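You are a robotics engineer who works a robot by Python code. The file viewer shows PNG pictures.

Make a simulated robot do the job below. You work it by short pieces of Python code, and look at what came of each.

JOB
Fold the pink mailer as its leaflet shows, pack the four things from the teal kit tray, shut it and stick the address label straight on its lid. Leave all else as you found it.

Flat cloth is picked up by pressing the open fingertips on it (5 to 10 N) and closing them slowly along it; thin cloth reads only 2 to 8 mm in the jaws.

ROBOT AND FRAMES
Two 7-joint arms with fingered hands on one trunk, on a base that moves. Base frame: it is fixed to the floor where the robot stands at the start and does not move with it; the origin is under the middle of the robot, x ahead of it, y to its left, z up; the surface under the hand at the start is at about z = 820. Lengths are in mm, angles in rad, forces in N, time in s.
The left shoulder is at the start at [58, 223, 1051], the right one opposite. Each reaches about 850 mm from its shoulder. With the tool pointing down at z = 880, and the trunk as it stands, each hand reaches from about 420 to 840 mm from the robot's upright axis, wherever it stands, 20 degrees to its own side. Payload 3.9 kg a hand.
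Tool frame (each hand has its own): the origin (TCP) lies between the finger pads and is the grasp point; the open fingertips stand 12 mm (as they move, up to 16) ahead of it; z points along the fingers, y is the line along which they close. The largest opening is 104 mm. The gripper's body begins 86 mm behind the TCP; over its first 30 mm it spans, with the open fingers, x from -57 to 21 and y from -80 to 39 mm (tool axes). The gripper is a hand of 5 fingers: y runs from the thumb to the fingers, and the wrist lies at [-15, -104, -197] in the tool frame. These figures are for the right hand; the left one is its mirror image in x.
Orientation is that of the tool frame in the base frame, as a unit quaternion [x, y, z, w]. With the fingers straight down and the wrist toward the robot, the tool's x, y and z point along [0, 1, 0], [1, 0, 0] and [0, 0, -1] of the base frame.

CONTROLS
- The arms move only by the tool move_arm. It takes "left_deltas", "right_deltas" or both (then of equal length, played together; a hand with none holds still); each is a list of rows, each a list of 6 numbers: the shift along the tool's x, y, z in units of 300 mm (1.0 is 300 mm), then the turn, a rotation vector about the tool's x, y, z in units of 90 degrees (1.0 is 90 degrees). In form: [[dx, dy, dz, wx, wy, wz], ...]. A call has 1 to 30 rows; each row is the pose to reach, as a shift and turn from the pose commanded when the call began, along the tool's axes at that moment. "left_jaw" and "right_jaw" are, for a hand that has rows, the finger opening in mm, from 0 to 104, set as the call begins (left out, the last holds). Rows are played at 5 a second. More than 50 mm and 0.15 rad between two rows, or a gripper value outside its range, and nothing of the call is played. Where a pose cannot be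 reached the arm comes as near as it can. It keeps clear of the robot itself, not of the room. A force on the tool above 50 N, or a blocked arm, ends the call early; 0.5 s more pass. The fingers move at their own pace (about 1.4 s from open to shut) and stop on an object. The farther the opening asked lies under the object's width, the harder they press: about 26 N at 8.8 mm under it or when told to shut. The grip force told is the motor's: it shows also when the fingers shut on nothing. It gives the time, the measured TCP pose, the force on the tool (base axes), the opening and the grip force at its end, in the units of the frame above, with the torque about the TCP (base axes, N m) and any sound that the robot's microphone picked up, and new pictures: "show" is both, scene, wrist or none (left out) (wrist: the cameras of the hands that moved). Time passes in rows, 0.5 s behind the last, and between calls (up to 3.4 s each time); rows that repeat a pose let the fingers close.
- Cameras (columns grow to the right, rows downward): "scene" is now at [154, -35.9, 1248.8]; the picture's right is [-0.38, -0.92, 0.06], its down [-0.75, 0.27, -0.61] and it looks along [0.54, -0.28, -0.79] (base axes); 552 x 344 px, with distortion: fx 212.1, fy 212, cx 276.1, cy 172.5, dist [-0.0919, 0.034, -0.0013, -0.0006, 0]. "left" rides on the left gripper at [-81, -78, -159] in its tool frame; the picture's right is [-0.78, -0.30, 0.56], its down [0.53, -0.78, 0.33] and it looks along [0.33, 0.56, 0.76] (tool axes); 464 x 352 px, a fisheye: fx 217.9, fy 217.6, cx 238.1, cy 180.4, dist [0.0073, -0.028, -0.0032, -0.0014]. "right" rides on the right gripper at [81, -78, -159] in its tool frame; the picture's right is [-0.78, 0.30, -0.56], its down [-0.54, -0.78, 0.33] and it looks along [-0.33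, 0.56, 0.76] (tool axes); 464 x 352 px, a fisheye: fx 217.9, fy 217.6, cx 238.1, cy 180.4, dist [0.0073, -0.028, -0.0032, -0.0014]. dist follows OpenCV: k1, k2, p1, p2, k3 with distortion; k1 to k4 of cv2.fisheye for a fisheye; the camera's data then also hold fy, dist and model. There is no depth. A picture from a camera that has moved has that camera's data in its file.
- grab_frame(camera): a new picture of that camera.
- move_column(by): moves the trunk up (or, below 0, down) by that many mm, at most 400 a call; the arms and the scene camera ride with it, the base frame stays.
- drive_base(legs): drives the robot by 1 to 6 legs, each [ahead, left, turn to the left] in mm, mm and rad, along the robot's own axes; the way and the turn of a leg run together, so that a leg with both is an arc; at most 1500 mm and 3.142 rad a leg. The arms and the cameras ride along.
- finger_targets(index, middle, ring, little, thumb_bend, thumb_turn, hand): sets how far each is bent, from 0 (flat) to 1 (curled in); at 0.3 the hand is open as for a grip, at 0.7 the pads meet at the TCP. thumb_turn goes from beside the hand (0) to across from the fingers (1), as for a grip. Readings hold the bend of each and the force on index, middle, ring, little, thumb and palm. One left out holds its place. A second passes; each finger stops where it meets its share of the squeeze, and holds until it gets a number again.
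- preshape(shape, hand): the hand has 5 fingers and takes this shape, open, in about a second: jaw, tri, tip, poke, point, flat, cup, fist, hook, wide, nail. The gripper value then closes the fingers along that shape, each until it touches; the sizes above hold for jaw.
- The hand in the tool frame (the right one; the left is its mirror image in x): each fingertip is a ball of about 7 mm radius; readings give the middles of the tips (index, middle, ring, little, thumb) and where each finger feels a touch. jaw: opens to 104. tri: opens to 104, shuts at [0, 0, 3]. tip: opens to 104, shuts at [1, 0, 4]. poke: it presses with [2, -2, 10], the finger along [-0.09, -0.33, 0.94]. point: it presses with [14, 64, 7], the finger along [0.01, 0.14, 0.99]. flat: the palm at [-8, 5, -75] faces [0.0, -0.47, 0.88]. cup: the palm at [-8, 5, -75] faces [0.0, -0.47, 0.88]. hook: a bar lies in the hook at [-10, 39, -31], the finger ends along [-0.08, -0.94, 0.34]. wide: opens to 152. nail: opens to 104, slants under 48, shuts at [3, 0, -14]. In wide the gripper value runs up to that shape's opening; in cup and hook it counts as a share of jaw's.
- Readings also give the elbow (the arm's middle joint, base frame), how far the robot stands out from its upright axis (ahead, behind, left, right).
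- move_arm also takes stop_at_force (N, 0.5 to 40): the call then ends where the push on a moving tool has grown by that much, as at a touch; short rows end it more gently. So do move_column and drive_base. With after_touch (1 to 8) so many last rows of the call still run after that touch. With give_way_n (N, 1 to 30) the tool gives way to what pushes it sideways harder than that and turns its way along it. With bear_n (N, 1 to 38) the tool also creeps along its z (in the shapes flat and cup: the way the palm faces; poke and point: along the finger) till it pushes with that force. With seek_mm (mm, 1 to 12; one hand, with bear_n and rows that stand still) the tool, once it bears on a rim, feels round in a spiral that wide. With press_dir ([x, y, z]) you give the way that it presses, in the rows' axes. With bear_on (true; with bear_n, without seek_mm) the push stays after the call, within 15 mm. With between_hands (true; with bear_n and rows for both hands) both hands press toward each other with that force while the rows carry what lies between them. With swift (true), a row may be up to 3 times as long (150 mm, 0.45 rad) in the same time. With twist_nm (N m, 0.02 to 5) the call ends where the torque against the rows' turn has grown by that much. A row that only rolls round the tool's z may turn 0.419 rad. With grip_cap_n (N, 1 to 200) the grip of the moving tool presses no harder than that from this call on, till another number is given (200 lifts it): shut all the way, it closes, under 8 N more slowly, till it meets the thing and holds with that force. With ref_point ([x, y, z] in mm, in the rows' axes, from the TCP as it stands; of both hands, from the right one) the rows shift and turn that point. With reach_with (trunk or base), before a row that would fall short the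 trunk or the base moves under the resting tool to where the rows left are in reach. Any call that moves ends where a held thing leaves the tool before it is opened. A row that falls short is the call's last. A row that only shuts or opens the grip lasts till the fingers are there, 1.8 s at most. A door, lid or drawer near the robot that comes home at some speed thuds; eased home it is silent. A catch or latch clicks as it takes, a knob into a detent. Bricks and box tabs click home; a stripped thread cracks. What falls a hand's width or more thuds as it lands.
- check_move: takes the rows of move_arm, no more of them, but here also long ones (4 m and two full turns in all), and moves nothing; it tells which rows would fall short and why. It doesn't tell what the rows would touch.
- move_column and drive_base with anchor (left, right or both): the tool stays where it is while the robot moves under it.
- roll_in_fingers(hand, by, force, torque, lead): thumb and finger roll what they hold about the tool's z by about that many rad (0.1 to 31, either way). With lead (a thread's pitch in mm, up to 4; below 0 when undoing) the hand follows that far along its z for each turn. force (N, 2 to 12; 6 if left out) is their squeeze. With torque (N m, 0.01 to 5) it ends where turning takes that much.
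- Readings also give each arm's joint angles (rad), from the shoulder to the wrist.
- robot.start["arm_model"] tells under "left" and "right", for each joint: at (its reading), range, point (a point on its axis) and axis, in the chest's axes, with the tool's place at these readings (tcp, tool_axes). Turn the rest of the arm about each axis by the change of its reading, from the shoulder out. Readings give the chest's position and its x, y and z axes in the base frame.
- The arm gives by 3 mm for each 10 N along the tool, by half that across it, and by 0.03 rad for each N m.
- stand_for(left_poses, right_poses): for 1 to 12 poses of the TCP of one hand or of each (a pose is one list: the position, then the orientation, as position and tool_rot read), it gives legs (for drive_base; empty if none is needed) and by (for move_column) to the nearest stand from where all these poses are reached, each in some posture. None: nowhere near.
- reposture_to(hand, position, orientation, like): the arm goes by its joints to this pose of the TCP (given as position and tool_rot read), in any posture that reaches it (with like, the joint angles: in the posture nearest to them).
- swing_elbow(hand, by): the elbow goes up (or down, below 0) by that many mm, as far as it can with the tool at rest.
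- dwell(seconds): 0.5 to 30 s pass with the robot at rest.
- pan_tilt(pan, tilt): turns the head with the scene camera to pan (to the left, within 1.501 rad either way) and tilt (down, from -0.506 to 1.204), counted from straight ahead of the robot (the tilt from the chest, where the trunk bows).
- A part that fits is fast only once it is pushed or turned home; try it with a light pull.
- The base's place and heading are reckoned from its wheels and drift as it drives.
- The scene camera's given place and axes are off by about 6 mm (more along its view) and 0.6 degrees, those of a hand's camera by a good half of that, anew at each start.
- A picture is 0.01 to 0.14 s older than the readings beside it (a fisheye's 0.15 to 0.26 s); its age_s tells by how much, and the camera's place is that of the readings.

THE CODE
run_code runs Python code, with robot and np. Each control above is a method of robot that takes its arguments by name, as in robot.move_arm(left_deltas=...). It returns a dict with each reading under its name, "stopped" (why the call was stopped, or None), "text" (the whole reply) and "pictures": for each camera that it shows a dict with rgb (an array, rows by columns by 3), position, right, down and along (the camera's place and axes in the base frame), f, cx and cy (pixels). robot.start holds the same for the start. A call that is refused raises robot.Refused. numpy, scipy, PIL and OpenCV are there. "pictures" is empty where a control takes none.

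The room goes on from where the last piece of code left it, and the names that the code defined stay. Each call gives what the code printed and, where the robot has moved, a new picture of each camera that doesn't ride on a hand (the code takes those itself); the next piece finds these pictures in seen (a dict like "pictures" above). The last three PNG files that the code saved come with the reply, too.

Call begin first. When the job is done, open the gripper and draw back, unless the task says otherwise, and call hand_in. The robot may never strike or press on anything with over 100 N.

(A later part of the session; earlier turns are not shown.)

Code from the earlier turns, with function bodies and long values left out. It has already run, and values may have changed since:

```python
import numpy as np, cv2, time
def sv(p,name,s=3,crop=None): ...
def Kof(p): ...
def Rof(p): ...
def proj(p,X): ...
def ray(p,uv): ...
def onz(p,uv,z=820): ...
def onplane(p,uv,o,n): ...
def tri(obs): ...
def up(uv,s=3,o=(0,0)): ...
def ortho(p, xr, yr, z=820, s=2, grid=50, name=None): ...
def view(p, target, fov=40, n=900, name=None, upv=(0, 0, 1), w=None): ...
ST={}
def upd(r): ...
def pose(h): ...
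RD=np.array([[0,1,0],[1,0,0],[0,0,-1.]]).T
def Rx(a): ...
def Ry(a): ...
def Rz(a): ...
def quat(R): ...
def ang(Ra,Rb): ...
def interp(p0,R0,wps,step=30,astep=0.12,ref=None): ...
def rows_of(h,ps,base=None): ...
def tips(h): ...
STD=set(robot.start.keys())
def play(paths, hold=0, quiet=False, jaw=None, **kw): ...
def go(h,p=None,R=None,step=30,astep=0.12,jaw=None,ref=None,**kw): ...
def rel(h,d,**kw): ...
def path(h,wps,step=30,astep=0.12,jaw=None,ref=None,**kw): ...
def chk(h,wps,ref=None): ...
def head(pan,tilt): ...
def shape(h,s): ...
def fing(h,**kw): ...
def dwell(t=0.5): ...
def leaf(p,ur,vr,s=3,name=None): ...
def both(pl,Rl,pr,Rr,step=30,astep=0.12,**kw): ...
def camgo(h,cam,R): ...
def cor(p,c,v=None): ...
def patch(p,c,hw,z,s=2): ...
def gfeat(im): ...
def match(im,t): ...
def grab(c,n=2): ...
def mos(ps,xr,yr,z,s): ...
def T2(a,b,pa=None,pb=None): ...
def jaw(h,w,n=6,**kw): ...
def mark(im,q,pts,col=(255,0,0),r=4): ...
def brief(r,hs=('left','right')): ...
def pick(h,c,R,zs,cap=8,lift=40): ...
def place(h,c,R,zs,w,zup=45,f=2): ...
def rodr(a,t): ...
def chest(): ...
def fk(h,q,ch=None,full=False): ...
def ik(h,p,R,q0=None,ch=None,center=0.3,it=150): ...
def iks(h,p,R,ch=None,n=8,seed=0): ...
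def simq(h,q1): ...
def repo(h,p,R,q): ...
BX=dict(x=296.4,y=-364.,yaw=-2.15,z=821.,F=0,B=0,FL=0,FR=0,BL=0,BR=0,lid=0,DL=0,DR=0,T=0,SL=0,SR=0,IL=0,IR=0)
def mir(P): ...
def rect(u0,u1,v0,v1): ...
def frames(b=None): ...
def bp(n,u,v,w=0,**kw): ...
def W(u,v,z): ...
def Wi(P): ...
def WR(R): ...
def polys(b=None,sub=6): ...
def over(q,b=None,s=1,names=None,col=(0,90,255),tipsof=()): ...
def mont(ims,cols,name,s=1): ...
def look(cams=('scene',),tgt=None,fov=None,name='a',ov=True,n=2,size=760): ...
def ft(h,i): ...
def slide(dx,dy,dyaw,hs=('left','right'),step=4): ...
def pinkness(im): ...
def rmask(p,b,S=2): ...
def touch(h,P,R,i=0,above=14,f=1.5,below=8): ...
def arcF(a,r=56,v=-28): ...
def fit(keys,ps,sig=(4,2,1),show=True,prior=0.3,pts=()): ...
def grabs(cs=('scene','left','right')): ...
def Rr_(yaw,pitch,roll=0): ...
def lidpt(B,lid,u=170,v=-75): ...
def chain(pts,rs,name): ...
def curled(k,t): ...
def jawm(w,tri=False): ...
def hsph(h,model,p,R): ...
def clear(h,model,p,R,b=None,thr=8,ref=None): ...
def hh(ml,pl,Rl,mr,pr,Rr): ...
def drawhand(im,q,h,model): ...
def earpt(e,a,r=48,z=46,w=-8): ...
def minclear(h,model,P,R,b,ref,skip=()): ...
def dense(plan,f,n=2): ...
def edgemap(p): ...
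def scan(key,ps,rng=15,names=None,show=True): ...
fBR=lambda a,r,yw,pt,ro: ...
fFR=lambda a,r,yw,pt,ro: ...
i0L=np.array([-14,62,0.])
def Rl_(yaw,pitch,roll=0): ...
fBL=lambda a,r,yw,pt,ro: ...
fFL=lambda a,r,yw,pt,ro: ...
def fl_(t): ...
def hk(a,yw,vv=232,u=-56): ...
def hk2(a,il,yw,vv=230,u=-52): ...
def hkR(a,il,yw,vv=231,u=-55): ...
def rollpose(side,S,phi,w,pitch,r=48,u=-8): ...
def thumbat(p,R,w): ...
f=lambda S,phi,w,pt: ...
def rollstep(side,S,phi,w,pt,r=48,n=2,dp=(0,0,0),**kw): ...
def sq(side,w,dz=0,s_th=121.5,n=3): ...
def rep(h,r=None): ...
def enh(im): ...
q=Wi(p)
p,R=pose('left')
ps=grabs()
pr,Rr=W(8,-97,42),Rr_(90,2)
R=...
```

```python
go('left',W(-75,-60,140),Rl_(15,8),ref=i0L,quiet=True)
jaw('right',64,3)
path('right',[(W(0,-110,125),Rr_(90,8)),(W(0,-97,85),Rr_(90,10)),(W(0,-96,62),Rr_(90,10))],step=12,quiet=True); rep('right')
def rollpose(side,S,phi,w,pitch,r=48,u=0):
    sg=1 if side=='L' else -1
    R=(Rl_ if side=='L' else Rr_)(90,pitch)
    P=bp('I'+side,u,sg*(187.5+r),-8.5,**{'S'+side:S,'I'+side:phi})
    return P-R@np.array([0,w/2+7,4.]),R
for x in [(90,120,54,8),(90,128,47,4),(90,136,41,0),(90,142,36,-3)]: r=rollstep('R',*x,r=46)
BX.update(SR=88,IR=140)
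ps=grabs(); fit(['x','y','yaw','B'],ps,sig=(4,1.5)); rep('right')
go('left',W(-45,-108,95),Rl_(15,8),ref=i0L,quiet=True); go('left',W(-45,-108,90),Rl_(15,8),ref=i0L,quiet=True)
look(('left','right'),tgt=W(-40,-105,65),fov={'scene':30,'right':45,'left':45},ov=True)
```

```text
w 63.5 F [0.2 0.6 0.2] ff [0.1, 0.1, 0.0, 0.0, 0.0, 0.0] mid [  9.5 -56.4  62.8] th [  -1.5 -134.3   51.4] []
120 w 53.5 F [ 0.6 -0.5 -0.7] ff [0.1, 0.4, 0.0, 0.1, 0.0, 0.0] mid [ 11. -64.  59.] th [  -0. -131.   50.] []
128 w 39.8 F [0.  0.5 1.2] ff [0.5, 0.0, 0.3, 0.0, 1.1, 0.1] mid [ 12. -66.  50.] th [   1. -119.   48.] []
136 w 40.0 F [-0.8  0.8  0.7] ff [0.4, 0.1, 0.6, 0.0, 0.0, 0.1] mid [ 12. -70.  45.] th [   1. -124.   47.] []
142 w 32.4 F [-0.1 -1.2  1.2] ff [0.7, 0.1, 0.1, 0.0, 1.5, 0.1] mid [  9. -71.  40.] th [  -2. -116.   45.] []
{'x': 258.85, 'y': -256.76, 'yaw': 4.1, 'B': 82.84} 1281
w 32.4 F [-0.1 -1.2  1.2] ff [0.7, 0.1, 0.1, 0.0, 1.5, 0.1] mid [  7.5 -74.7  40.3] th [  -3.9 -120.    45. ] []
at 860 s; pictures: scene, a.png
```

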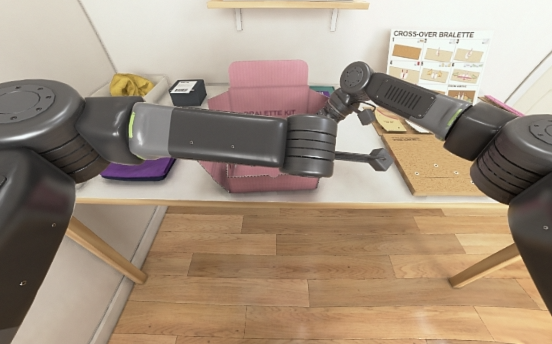

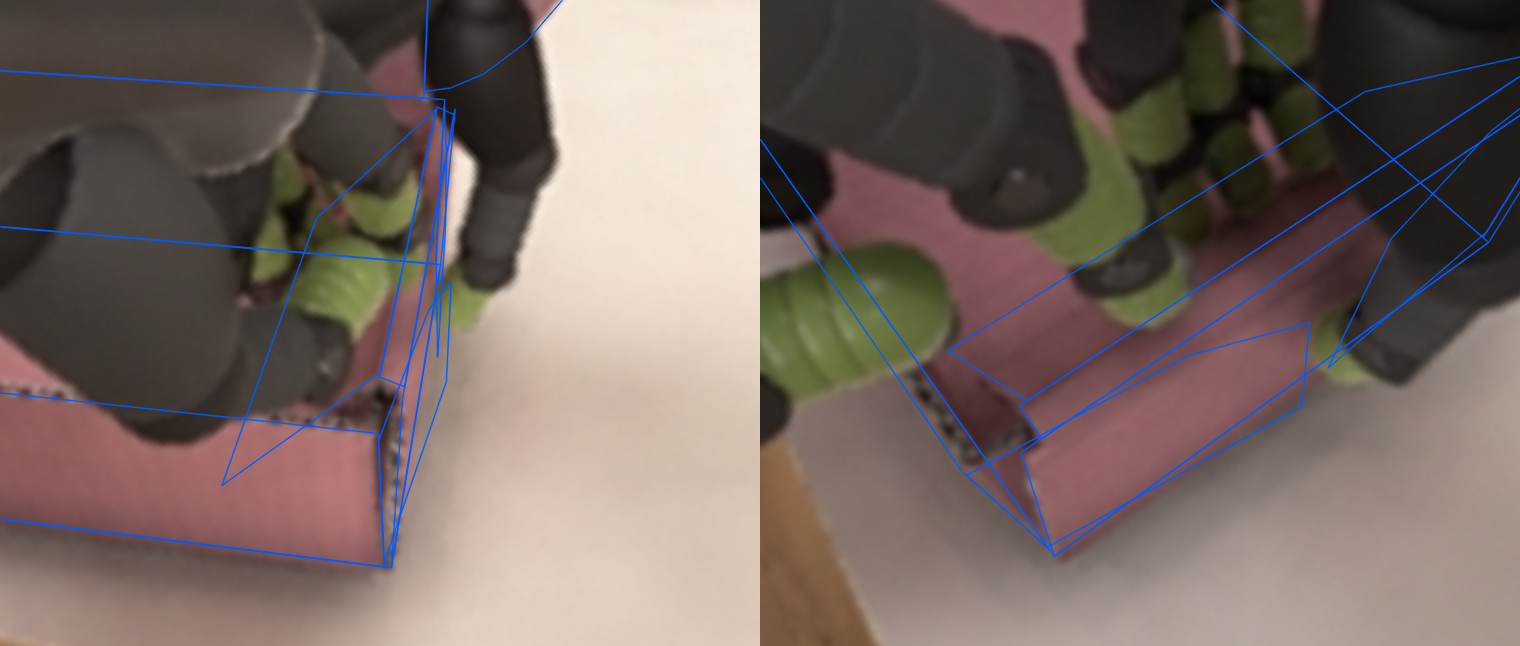

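```python
r=go('left',W(-45,-108.5,74),Rl_(15,8),ref=i0L,step=1.5,stop_at_force=2); print(Wi(tips('left')[0]))
for F in (6,12):
    r=upd(robot.move_arm(left_deltas=[[0]*6]*6,bear_n=F,bear_on=True)); brief(r); print(Wi(tips('left')[0]))
    ps=grabs(); fit(['x','y','yaw','B'],ps,sig=(3,1.5)); scan('F',ps,rng=8)
look(('left','right'),tgt=W(-40,-105,65),fov={'scene':30,'right':45,'left':45},ov=False)
```

```text
L p=[ 164.  -344.5  891.3] F=[ 0.  -0.5  1.5] w=0.0 ff=[1.9, 0.1, 0.0, 0.0, 0.0, 0.0] |  STOP stopped in row 10 (left hand): the force on the tool changed by as muc ['left_touch: [[-13.4, 62.6, 4.6], -, -, -, -]', 'right_touch: [[6.7, 19.3, 8.4], -, -, -, [-0.7, -13.3, 2.6]]']
[ -44.604 -110.849   80.159]
L p=[ 164.9 -344.4  888.6] F=[-0.4 -0.4  5.6] w=0.0 ff=[4.9, 0.1, 0.0, 0.0, 0.0, 0.0] | R p=[ 262.4 -356.4  865.7] F=[-0.3  0.3  0.8] w=32.9 ff=[0.4, 0.2, 0.0, 0.1, 0.5, 0.1] |   ['left_mean force: [-0.45, -0.2, 3.75]', 'left_still pressing with: 6', 'left_touch: [[-12.2, 62.0, 3.2], -, -, -, -]', 'right_mean force: [0.32, 0.16, 0.37]', 'right_touch: [[6.3, 18.5, 8.1], -, -, -, [-0.1, -14.2, 2.3]]']
[ -43.75  -110.715   78.093]
{'x': 258.04, 'y': -256.98, 'yaw': 3.74, 'B': 82.85} 509
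F 84.0 per cam [85.  83.5 76.5] [0.04 0.05 0.01]
L p=[ 167.7 -345.7  884.8] F=[-2.  -1.5  9.9] w=0.0 ff=[8.0, 0.1, 0.0, 0.0, 0.0, 0.0] | R p=[ 262.1 -356.4  865.8] F=[0.1 0.4 0.4] w=36.7 ff=[0.1, 0.5, 0.0, 0.1, 0.1, 0.0] |   ['left_mean force: [-1.7, -1.1, 7.39]', 'left_still pressing with: 12', 'left_touch: [[-11.8, 62.9, 2.9], -, -, -, -]', 'right_mean force: [0.11, 0.48, 0.16]', 'right_touch: [-, [-11.6, 20.4, 8.1], -, -, -]']
[ -38.019 -112.764   74.892]
{'x': 257.45, 'y': -255.92, 'yaw': 3.48, 'B': 82.77} 592
F 85.5 per cam [85.5 85.  87. ] [0.03 0.03 0.01]
at 865 s; pictures: scene, a.png
```

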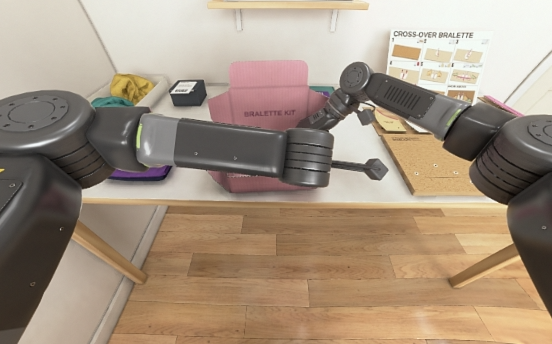

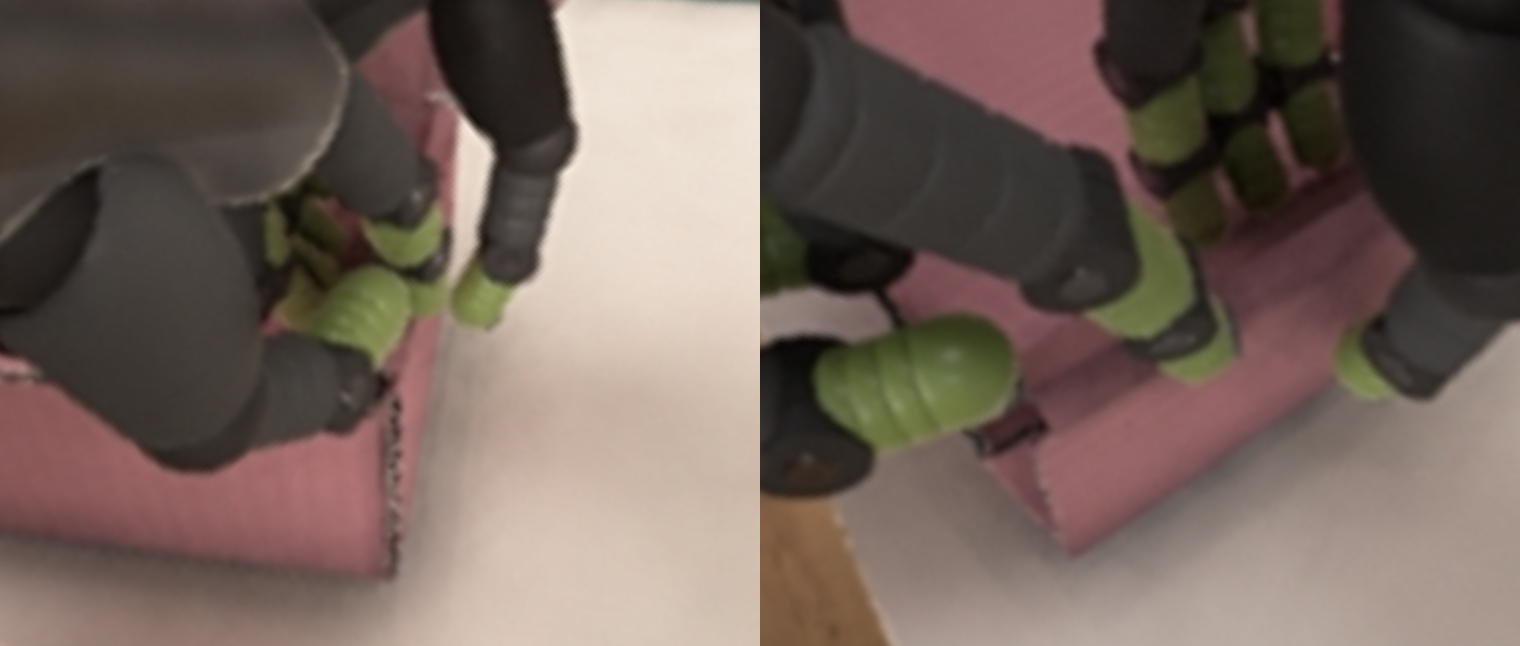

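```python
def down(h): return (pose(h)[1].T@np.array([0,0,-1.])).tolist()
rel('left',(-3,0,12),step=3,quiet=True)
go('left',W(-45,-106,88),Rl_(15,3),ref=i0L,quiet=True); go('left',W(-45,-106,86),Rl_(15,3),ref=i0L,quiet=True); rep('right')
r=go('left',W(-45,-106,74),Rl_(15,3),ref=i0L,step=1.5,stop_at_force=2); print(Wi(tips('left')[0]))
for F in (6,12):
    r=upd(robot.move_arm(left_deltas=[[0]*6]*6,bear_n=F,bear_on=True,press_dir=down('left'))); brief(r); print(Wi(tips('left')[0])); rep('right')
ps=grabs(); fit(['x','y','yaw','B'],ps,sig=(3,1.5)); scan('F',ps,rng=8)
look(('left','right'),tgt=W(-40,-105,65),fov={'scene':30,'right':45,'left':45},ov=False)
```

```text
off target left [ 1.4  0.7 -4.7] 0.021
w 36.7 F [-0.6  1.2  0.9] ff [0.5, 0.4, 0.0, 0.0, 0.0, 0.1] mid [  9.7 -75.1  40.3] th [  -0.4 -127.2   44.6] []
L p=[ 159.3 -337.4  896.8] F=[-0.3 -0.3  2.2] w=0.0 ff=[1.0, 0.0, 0.0, 0.0, 0.0, 0.1] |  STOP stopped in row 8 (left hand): the force on the tool changed by as much ['left_touch: [[-17.2, 64.7, 6.4], -, -, -, -]', 'right_touch: [[6.8, 20.8, 7.3], [-10.6, 19.3, 8.1], -, -, -]']
[ -45.862 -104.136   79.64 ]
L p=[ 159.3 -338.   895.4] F=[-1.8 -0.4  6.2] w=0.0 ff=[7.0, 0.0, 0.0, 0.0, 0.0, 0.1] | R p=[ 262.1 -356.1  866.1] F=[0.8 0.6 0.6] w=36.3 ff=[0.6, 0.2, 0.0, 0.0, 0.0, 0.0] |   ['left_mean force: [-1.11, 0.71, 4.37]', 'left_still pressing with: 6', 'left_touch: [[-17.3, 67.8, 5.0], -, -, -, -]', 'right_mean force: [0.05, 0.62, 0.5]', 'right_touch: [[6.0, 19.7, 9.1], -, -, -, -]']
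[ -45.914 -104.638   79.326]
w 36.3 F [0.8 0.6 0.6] ff [0.6, 0.2, 0.0, 0.0, 0.0, 0.0] mid [  9.2 -75.   40.3] th [  -0.9 -127.1   44.8] []
L p=[ 160.2 -340.   892.7] F=[-3.7  1.3 10.8] w=0.0 ff=[11.6, 0.0, 0.0, 0.0, 0.1, 0.0] | R p=[ 262.3 -355.5  867.7] F=[0.8 0.9 0.5] w=38.5 ff=[0.1, 0.7, 0.0, 0.1, 0.0, 0.0] |   ['left_mean force: [-3.22, 1.1, 9.64]', 'left_still pressing with: 12', 'left_touch: [[-16.7, 68.5, 4.5], -, -, -, -]', 'right_mean force: [0.24, 0.37, 0.44]', 'right_touch: [-, [-12.7, 21.5, 10.0], -, -, -]']
[ -42.913 -107.674   78.096]
w 38.5 F [0.8 0.9 0.5] ff [0.1, 0.7, 0.0, 0.1, 0.0, 0.0] mid [  9.4 -74.4  41.9] th [  -0.7 -126.5   46.4] []
{'x': 259.47, 'y': -256.6, 'yaw': 2.76, 'B': 83.19} 799
F 85.5 per cam [86.  84.5 82.5] [0.08 0.04 0.  ]
at 874 s; pictures: scene, a.png
```

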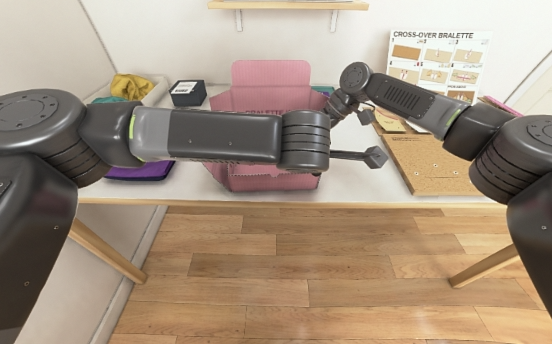

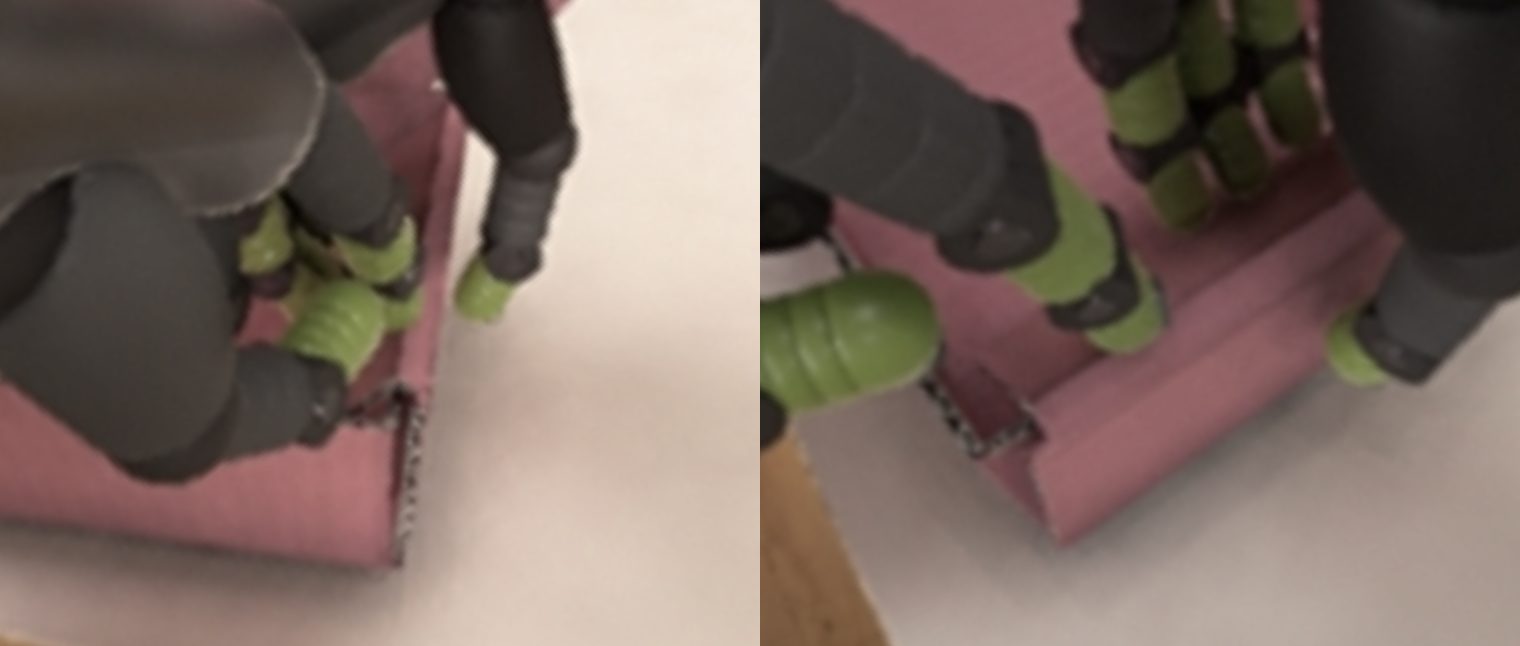

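```python
for x in [(89,144,36,-3),(89,150,32,-5),(89,156,28,-6),(89,162,23,-7)]: r=rollstep('R',*x,r=52); print(np.round(Wi(tips('left')[0]),1),ST['left_force'])
ps=grabs(); fit(['x','y','yaw','B'],ps,sig=(3,1.5)); scan('F',ps,rng=8)
look(('left','right'),tgt=W(-40,-105,55),fov={'scene':30,'right':45,'left':45},ov=False)
```

```text
144 w 35.8 F [-0.7 -0.7  1.8] ff [0.1, 0.5, 0.1, 0.0, 1.1, 0.0] mid [ 11. -70.  35.] th [  -1. -122.   38.] []
[ -45.6 -107.3   80.3] [-2.6, 1.4, 11.4]
150 w 34.2 F [-0.6 -3.3  0.7] ff [0.0, 0.1, 0.2, 0.0, 2.9, 0.1] mid [ 12. -74.  32.] th [   2. -120.   38.] []
[ -45.1 -105.7   79.3] [-1.8, 1.9, 12.4]
R p=[ 262.9 -354.3  854.6] F=[0.2 1.4 1.1] w=25.9 ff=[0.0, 0.1, 0.7, 0.0, 0.0, 0.0] |  STOP stopped in row 3 (right hand): the held thing left the tool; the comma ['left_still pressing with: 12', 'left_touch: [[-14.8, 69.0, 4.8], -, -, -, -]', 'right_touch: [-, -, [-28.2, 17.9, 3.4], -, -]']
156 w 25.9 F [0.2 1.4 1.1] ff [0.0, 0.1, 0.7, 0.0, 0.0, 0.0] mid [  9. -76.  29.] th [  -2. -120.   33.] []
[ -44.8 -106.7   76.5] [-0.5, 0.6, 12.8]
162 w 22.2 F [-1.3  2.5  1.4] ff [0.0, 1.5, 1.3, 0.0, 0.1, 0.0] mid [ 11. -80.  24.] th [   1. -117.   30.] []
[ -44.9 -104.9   76.4] [0.5, 0.3, 13.8]
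{'x': 243.44, 'y': -252.64, 'yaw': 9.22, 'B': 86.49} 1351
F 88.5 per cam [88.5 88.5 83.5] [0.08 0.12 0.  ]
at 879 s; pictures: scene, a.png
```

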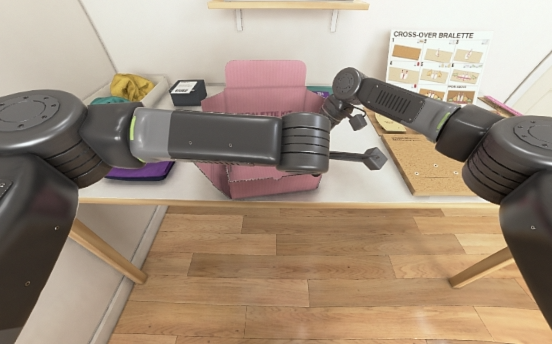

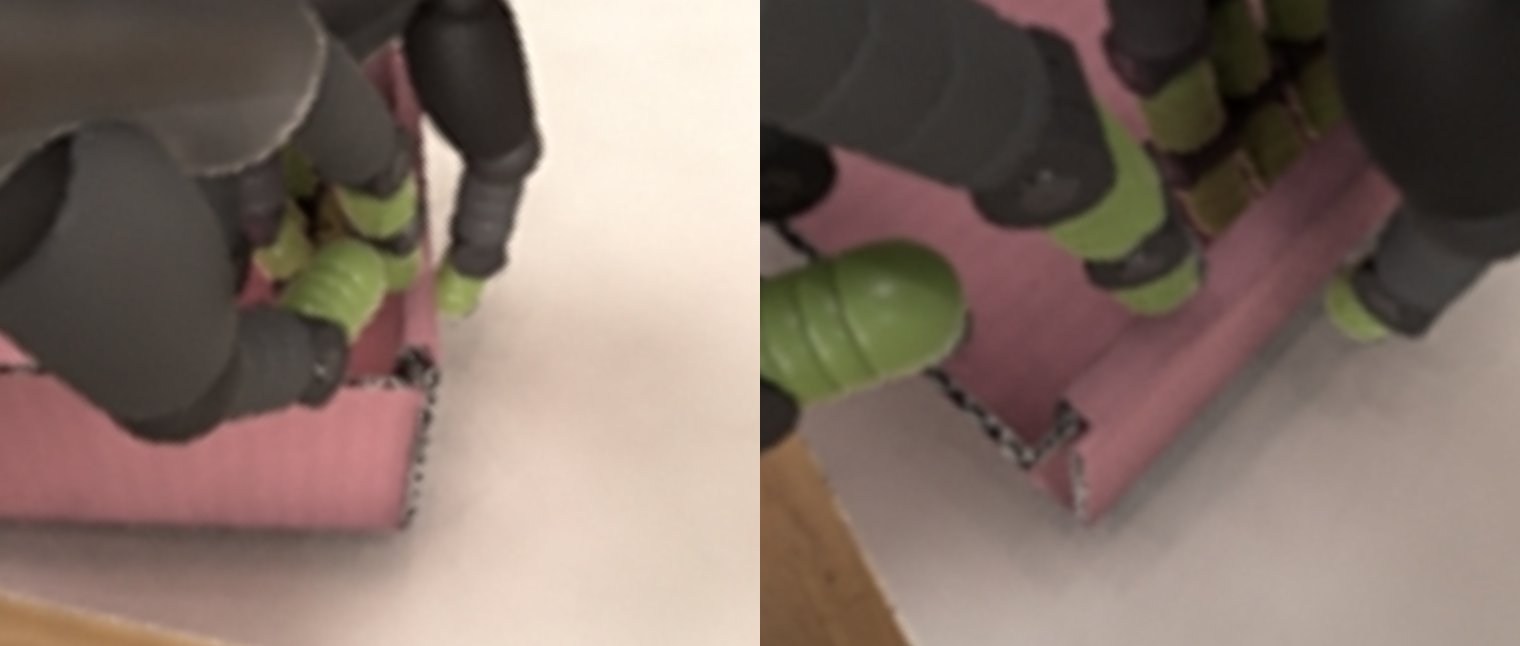

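```python
BX.update(IR=160,SR=88,roll=0)
fit(['x','y','yaw','B','roll','z'],ps,sig=(5,3,1.5)); rep('right'); print(Wi(tips('left')[0]),Wi(tips('right')))
look(('scene','left','right'),tgt=W(-20,-60,45),fov={'scene':50,'right':75,'left':75},ov=True)
```

```text
{'x': 238.29, 'y': -249.47, 'yaw': 12.35, 'B': 82.86, 'roll': 4.2, 'z': 829.97} 757
w 22.2 F [-1.3  2.5  1.4] ff [0.0, 1.5, 1.3, 0.0, 0.1, 0.0] mid [ 16.7 -91.8  24.4] th [   0.3 -127.2   30.1] []
[ -42.624 -107.438   76.351] [[  -0.523  -89.787   24.481]
 [  16.676  -91.819   24.368]
 [  31.829  -92.759   27.996]
 [  47.893  -92.532   40.029]
 [   0.302 -127.208   30.147]]
at 879 s; pictures: a.png
```

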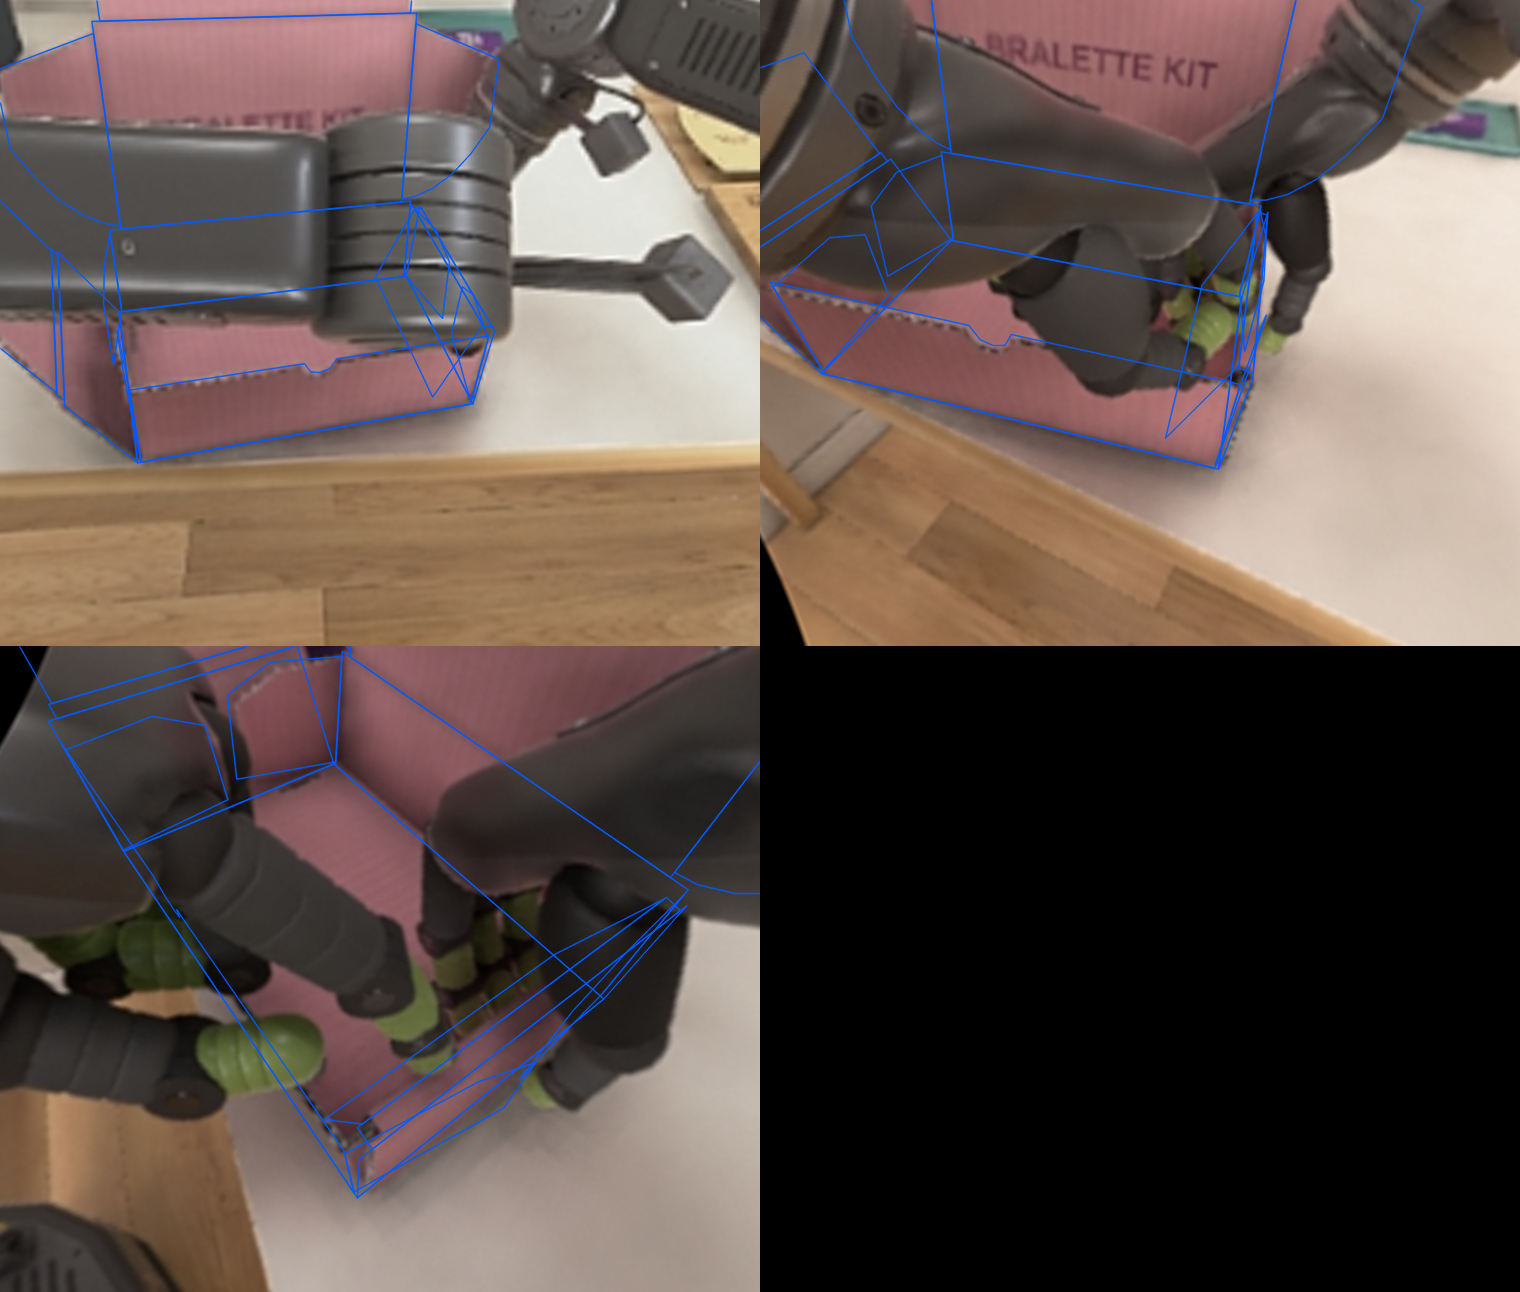

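```python
def say(r): 
    return [l for l in r['text'].split('\n') if l.split(':')[0] not in STD and 'joints allow' not in l and 'touch' not in l and 'still' not in l and 'mean' not in l]
for w,dv in ((16,-1),(11,-2),(6,-2)):
    p,R=pose('right'); r=play({'right':[(p+Rz(BX['yaw'])@[0,dv,0],R)]},jaw={'right':w},hold=3,quiet=True); rep('right',r); print('  L',np.round(Wi(tips('left')[0]),1),ST['left_force'])
ps=grabs(); fit(['x','y','yaw','B','roll','z'],ps,sig=(4,1.5))
look(('scene','left','right'),tgt=W(-20,-90,45),fov={'scene':50,'right':55,'left':55},ov=False)
```

```text
w 18.0 F [-0.4  1.7 -0.6] ff [1.7, 1.8, 0.6, 0.5, 3.3, 0.1] mid [ 15.6 -95.4  24.6] th [   0.2 -124.4   30.5] ['left_mean force: [0.21, 1.5, 13.14]', 'right_mean force: [0.36, 1.11, 0.36]']
  L [ -42.6 -108.4   76.2] [1.6, 0.5, 13.6]
w 14.0 F [-0.2  0.1 -0.1] ff [4.5, 3.1, 0.6, 1.0, 9.0, 0.1] mid [  15.3 -100.1   25.5] th [   1.1 -124.    30. ] ['left_mean force: [0.32, 2.25, 12.91]', 'right_mean force: [0.11, 0.3, -0.25]']
  L [ -42.5 -106.4   77.3] [0.9, 2.3, 12.0]
w 10.7 F [ 1.  -1.7  0.4] ff [5.0, 2.9, 0.5, 1.1, 11.4, 0.0] mid [  15.  -106.2   24.4] th [   0.4 -124.7   27.3] ['left_mean force: [0.73, 2.81, 11.69]', 'right_mean force: [-0.25, -1.65, 0.09]']
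  L [ -43.1 -107.5   77.5] [0.5, 2.8, 11.7]
{'x': 246.81, 'y': -250.5, 'yaw': 8.0, 'B': 83.16, 'roll': 2.06, 'z': 824.86} 695
at 883 s; pictures: scene, a.png
```

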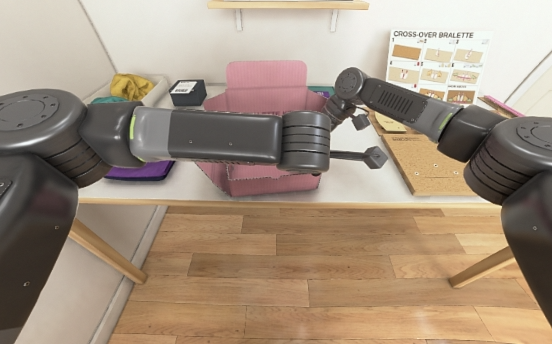

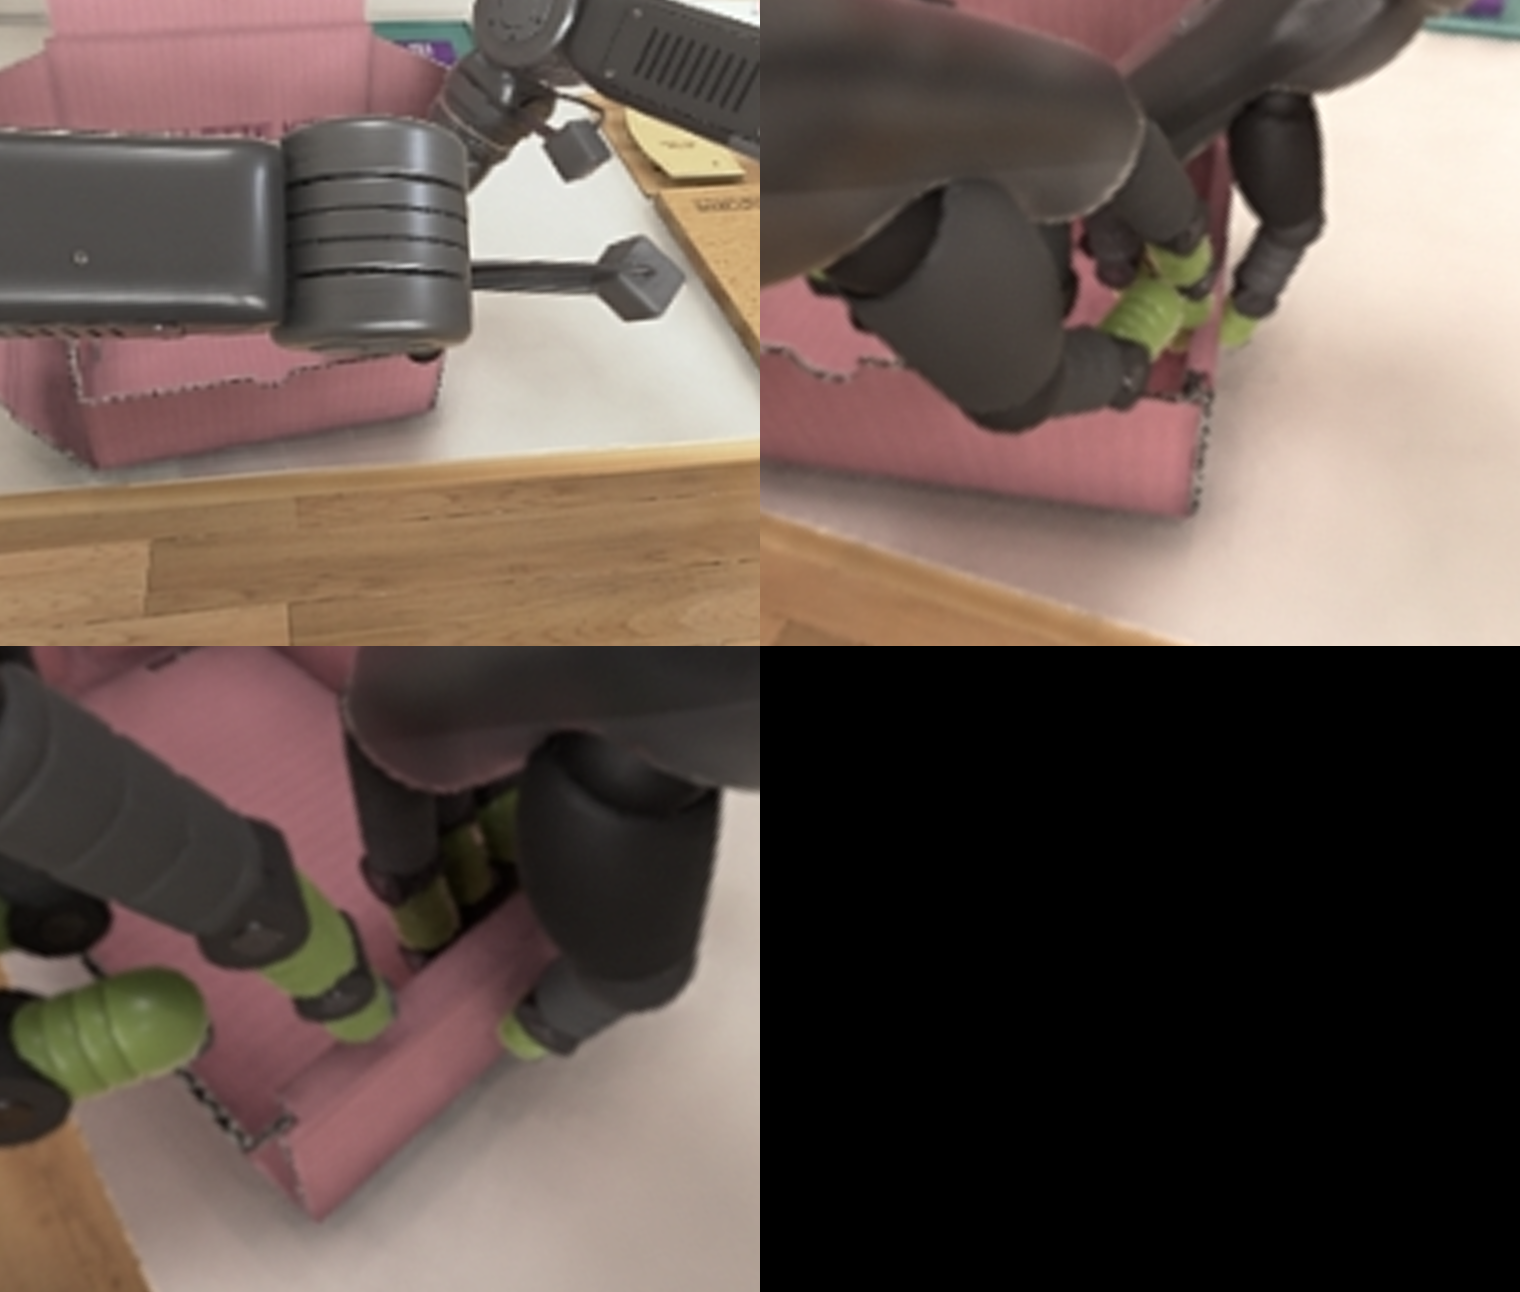

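```python
import inspect
import glob,os
ps=look(('scene','left','right'),name='a',ov=False)
print(pose('left'),pose('right'))
print(np.round(Wi(tips('right')),1), np.round(Wi(tips('left')),1))
```

```text
(array([ 161. , -338.2,  892.3]), array([[ 0.192,  0.978,  0.079],
       [ 0.981, -0.191, -0.023],
       [-0.008,  0.082, -0.997]])) (array([ 265.2, -361.2,  848.4]), array([[-0.999, -0.054,  0.001],
       [-0.054,  0.991, -0.122],
       [ 0.005, -0.122, -0.993]]))
[[  -2.6 -102.1   24.8]
 [  14.8 -102.6   24.4]
 [  30.4 -100.2   26.5]
 [  46.  -103.    39.6]
 [   1.5 -122.1   27.3]] [[ -43.1 -108.3   77.5]
 [-104.7  -60.9  128. ]
 [-102.3  -45.4  134.8]
 [ -99.2  -34.3  138.3]
 [ -76.  -100.7  102. ]]
at 883 s; pictures: a.png
```

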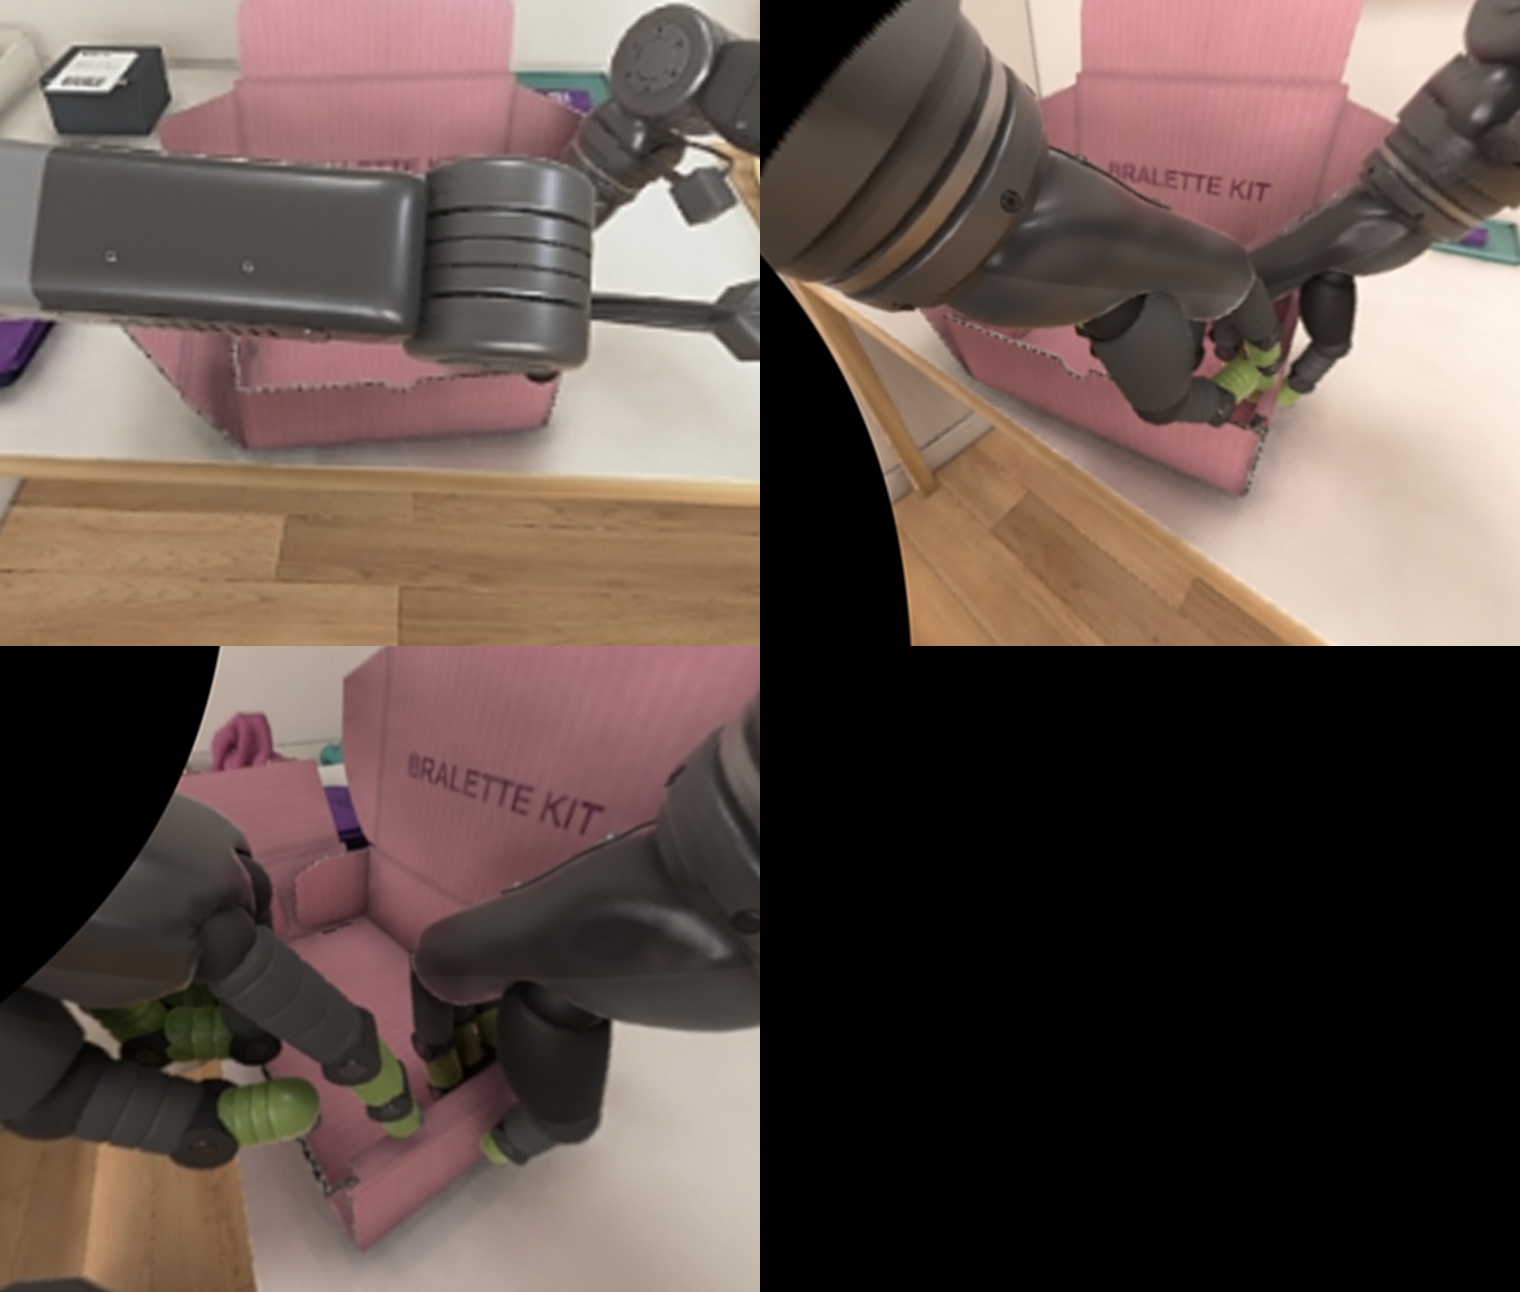

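```python
fs=sorted(glob.glob('lib*.py'))
r=jaw('right',3,6); rep('right',r); print(r['text'])
r=jaw('right',0,6); rep('right',r); brief(r)
```

```text
w 8.7 F [-1.1 -2.6  0.4] ff [6.2, 3.4, 0.5, 2.2, 14.0, 0.1] mid [  13.8 -101.7   24.4] th [   1.7 -121.7   27.5] ['left_mean force: [-0.36, 2.42, 11.43]', 'right_mean force: [0.04, -1.36, 0.15]']
clock: 885.3
left_position: [161.3, -338.4, 892.3]
left_tool_rot: [0.772, 0.634, 0.023, 0.033]
left_force: [-0.2, 2.6, 11.3]
left_mean force: [-0.36, 2.42, 11.43]
left_still pressing with: 12
left_ft_torque: [-0.3, -0.68, 0.13]
left_width: 96.1
left_grip_force: 0.1
left_shape: point
left_bend: [0.29, 1.0, 1.0, 1.0, 0.99, 0.87]
left_finger forces: [11.2, 0.1, 0.0, 0.0, 0.1, 0.0]
left_fingertips: [[-14.8, 63.0, 0.3], [10.3, -7.1, -56.6], [25.7, -9.3, -63.7], [37.2, -9.7, -67.3], [-17.7, 30.8, -27.1]]
left_touch: [[-15.0, 67.2, 5.4], -, -, -, -]
left_joint angles: [1.955, 0.199, -1.646, 1.798, 1.028, -1.384, 1.485]
left_elbow: [24.9, 2.7, 1101.2]
right_position: [265.3, -360.8, 848.6]
right_tool_rot: [-0.027, 0.998, -0.06, -0.001]
right_force: [-1.1, -2.6, 0.4]
right_mean force: [0.04, -1.36, 0.15]
right_ft_torque: [0.04, 0.08, 0.09]
right_width: 8.7
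right_grip_force: 17.2
right_shape: jaw
right_bend: [0.7, 0.68, 0.67, 0.69, 0.67, 1.0]
right_finger forces: [6.2, 3.4, 0.5, 2.2, 14.0, 0.1]
right_fingertips: [[4.8, 9.6, 2.5], [-10.0, 11.4, 2.8], [-26.7, 12.4, -0.9], [-42.2, 10.8, -11.5], [0.4, -9.8, 2.3]]
right_touch: [[5.3, 4.4, 4.0], [-11.2, 5.4, 4.2], [-27.4, 7.1, -0.2], [-42.7, 5.7, -11.9], [1.1, -4.5, 1.2]]
right_joint angles: [1.868, 0.379, -1.735, 0.974, 2.194, -1.279, -1.115]
right_elbow: [20.8, -590.3, 1071.5]
right joints allow a turn about the tool's z of: [1.571, -0.524]
trunk travel left (down, up): [-164.0, 227.0]
robot x, y, heading: [-351.2, -267.9, 0.009]
stands out: [689.0, 427.0, 320.0, 398.0]
chest position: [-328.6, -268.7, 1044.4]
chest axes: [[0.9827, 0.0053, -0.1851], [-0.0054, 1.0, 0.0003], [0.1851, 0.0007, 0.9827]]
head pan, tilt: [0.0, 0.6]
w 7.2 F [ 0.3 -2.1 -0.2] ff [10.3, 6.0, 1.0, 2.0, 21.6, 0.1] mid [  13.9 -101.8   24.5] th [   1.4 -121.7   27.6] ['left_mean force: [-1.29, 2.82, 11.39]', 'right_mean force: [-0.88, -2.44, 0.06]']
L p=[ 160.8 -338.6  892.5] F=[-1.7  2.8 12. ] w=0.0 ff=[12.7, 0.0, 0.0, 0.0, 0.1, 0.0] | R p=[ 265.  -360.8  848.7] F=[ 0.3 -2.1 -0.2] w=7.2 ff=[10.3, 6.0, 1.0, 2.0, 21.6, 0.1] |   ['left_mean force: [-1.29, 2.82, 11.39]', 'left_still pressing with: 12', 'left_touch: [[-13.1, 65.9, 5.0], -, -, -, -]', 'right_mean force: [-0.88, -2.44, 0.06]', 'right_touch: [[5.7, 3.6, 4.1], [-12.2, 6.1, 4.2], [-28.0, 7.7, -0.1], [-43.0, 6.3, -12.2], [0.2, -5.2, 0.5]]']
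at 887 s; pictures: scene
```

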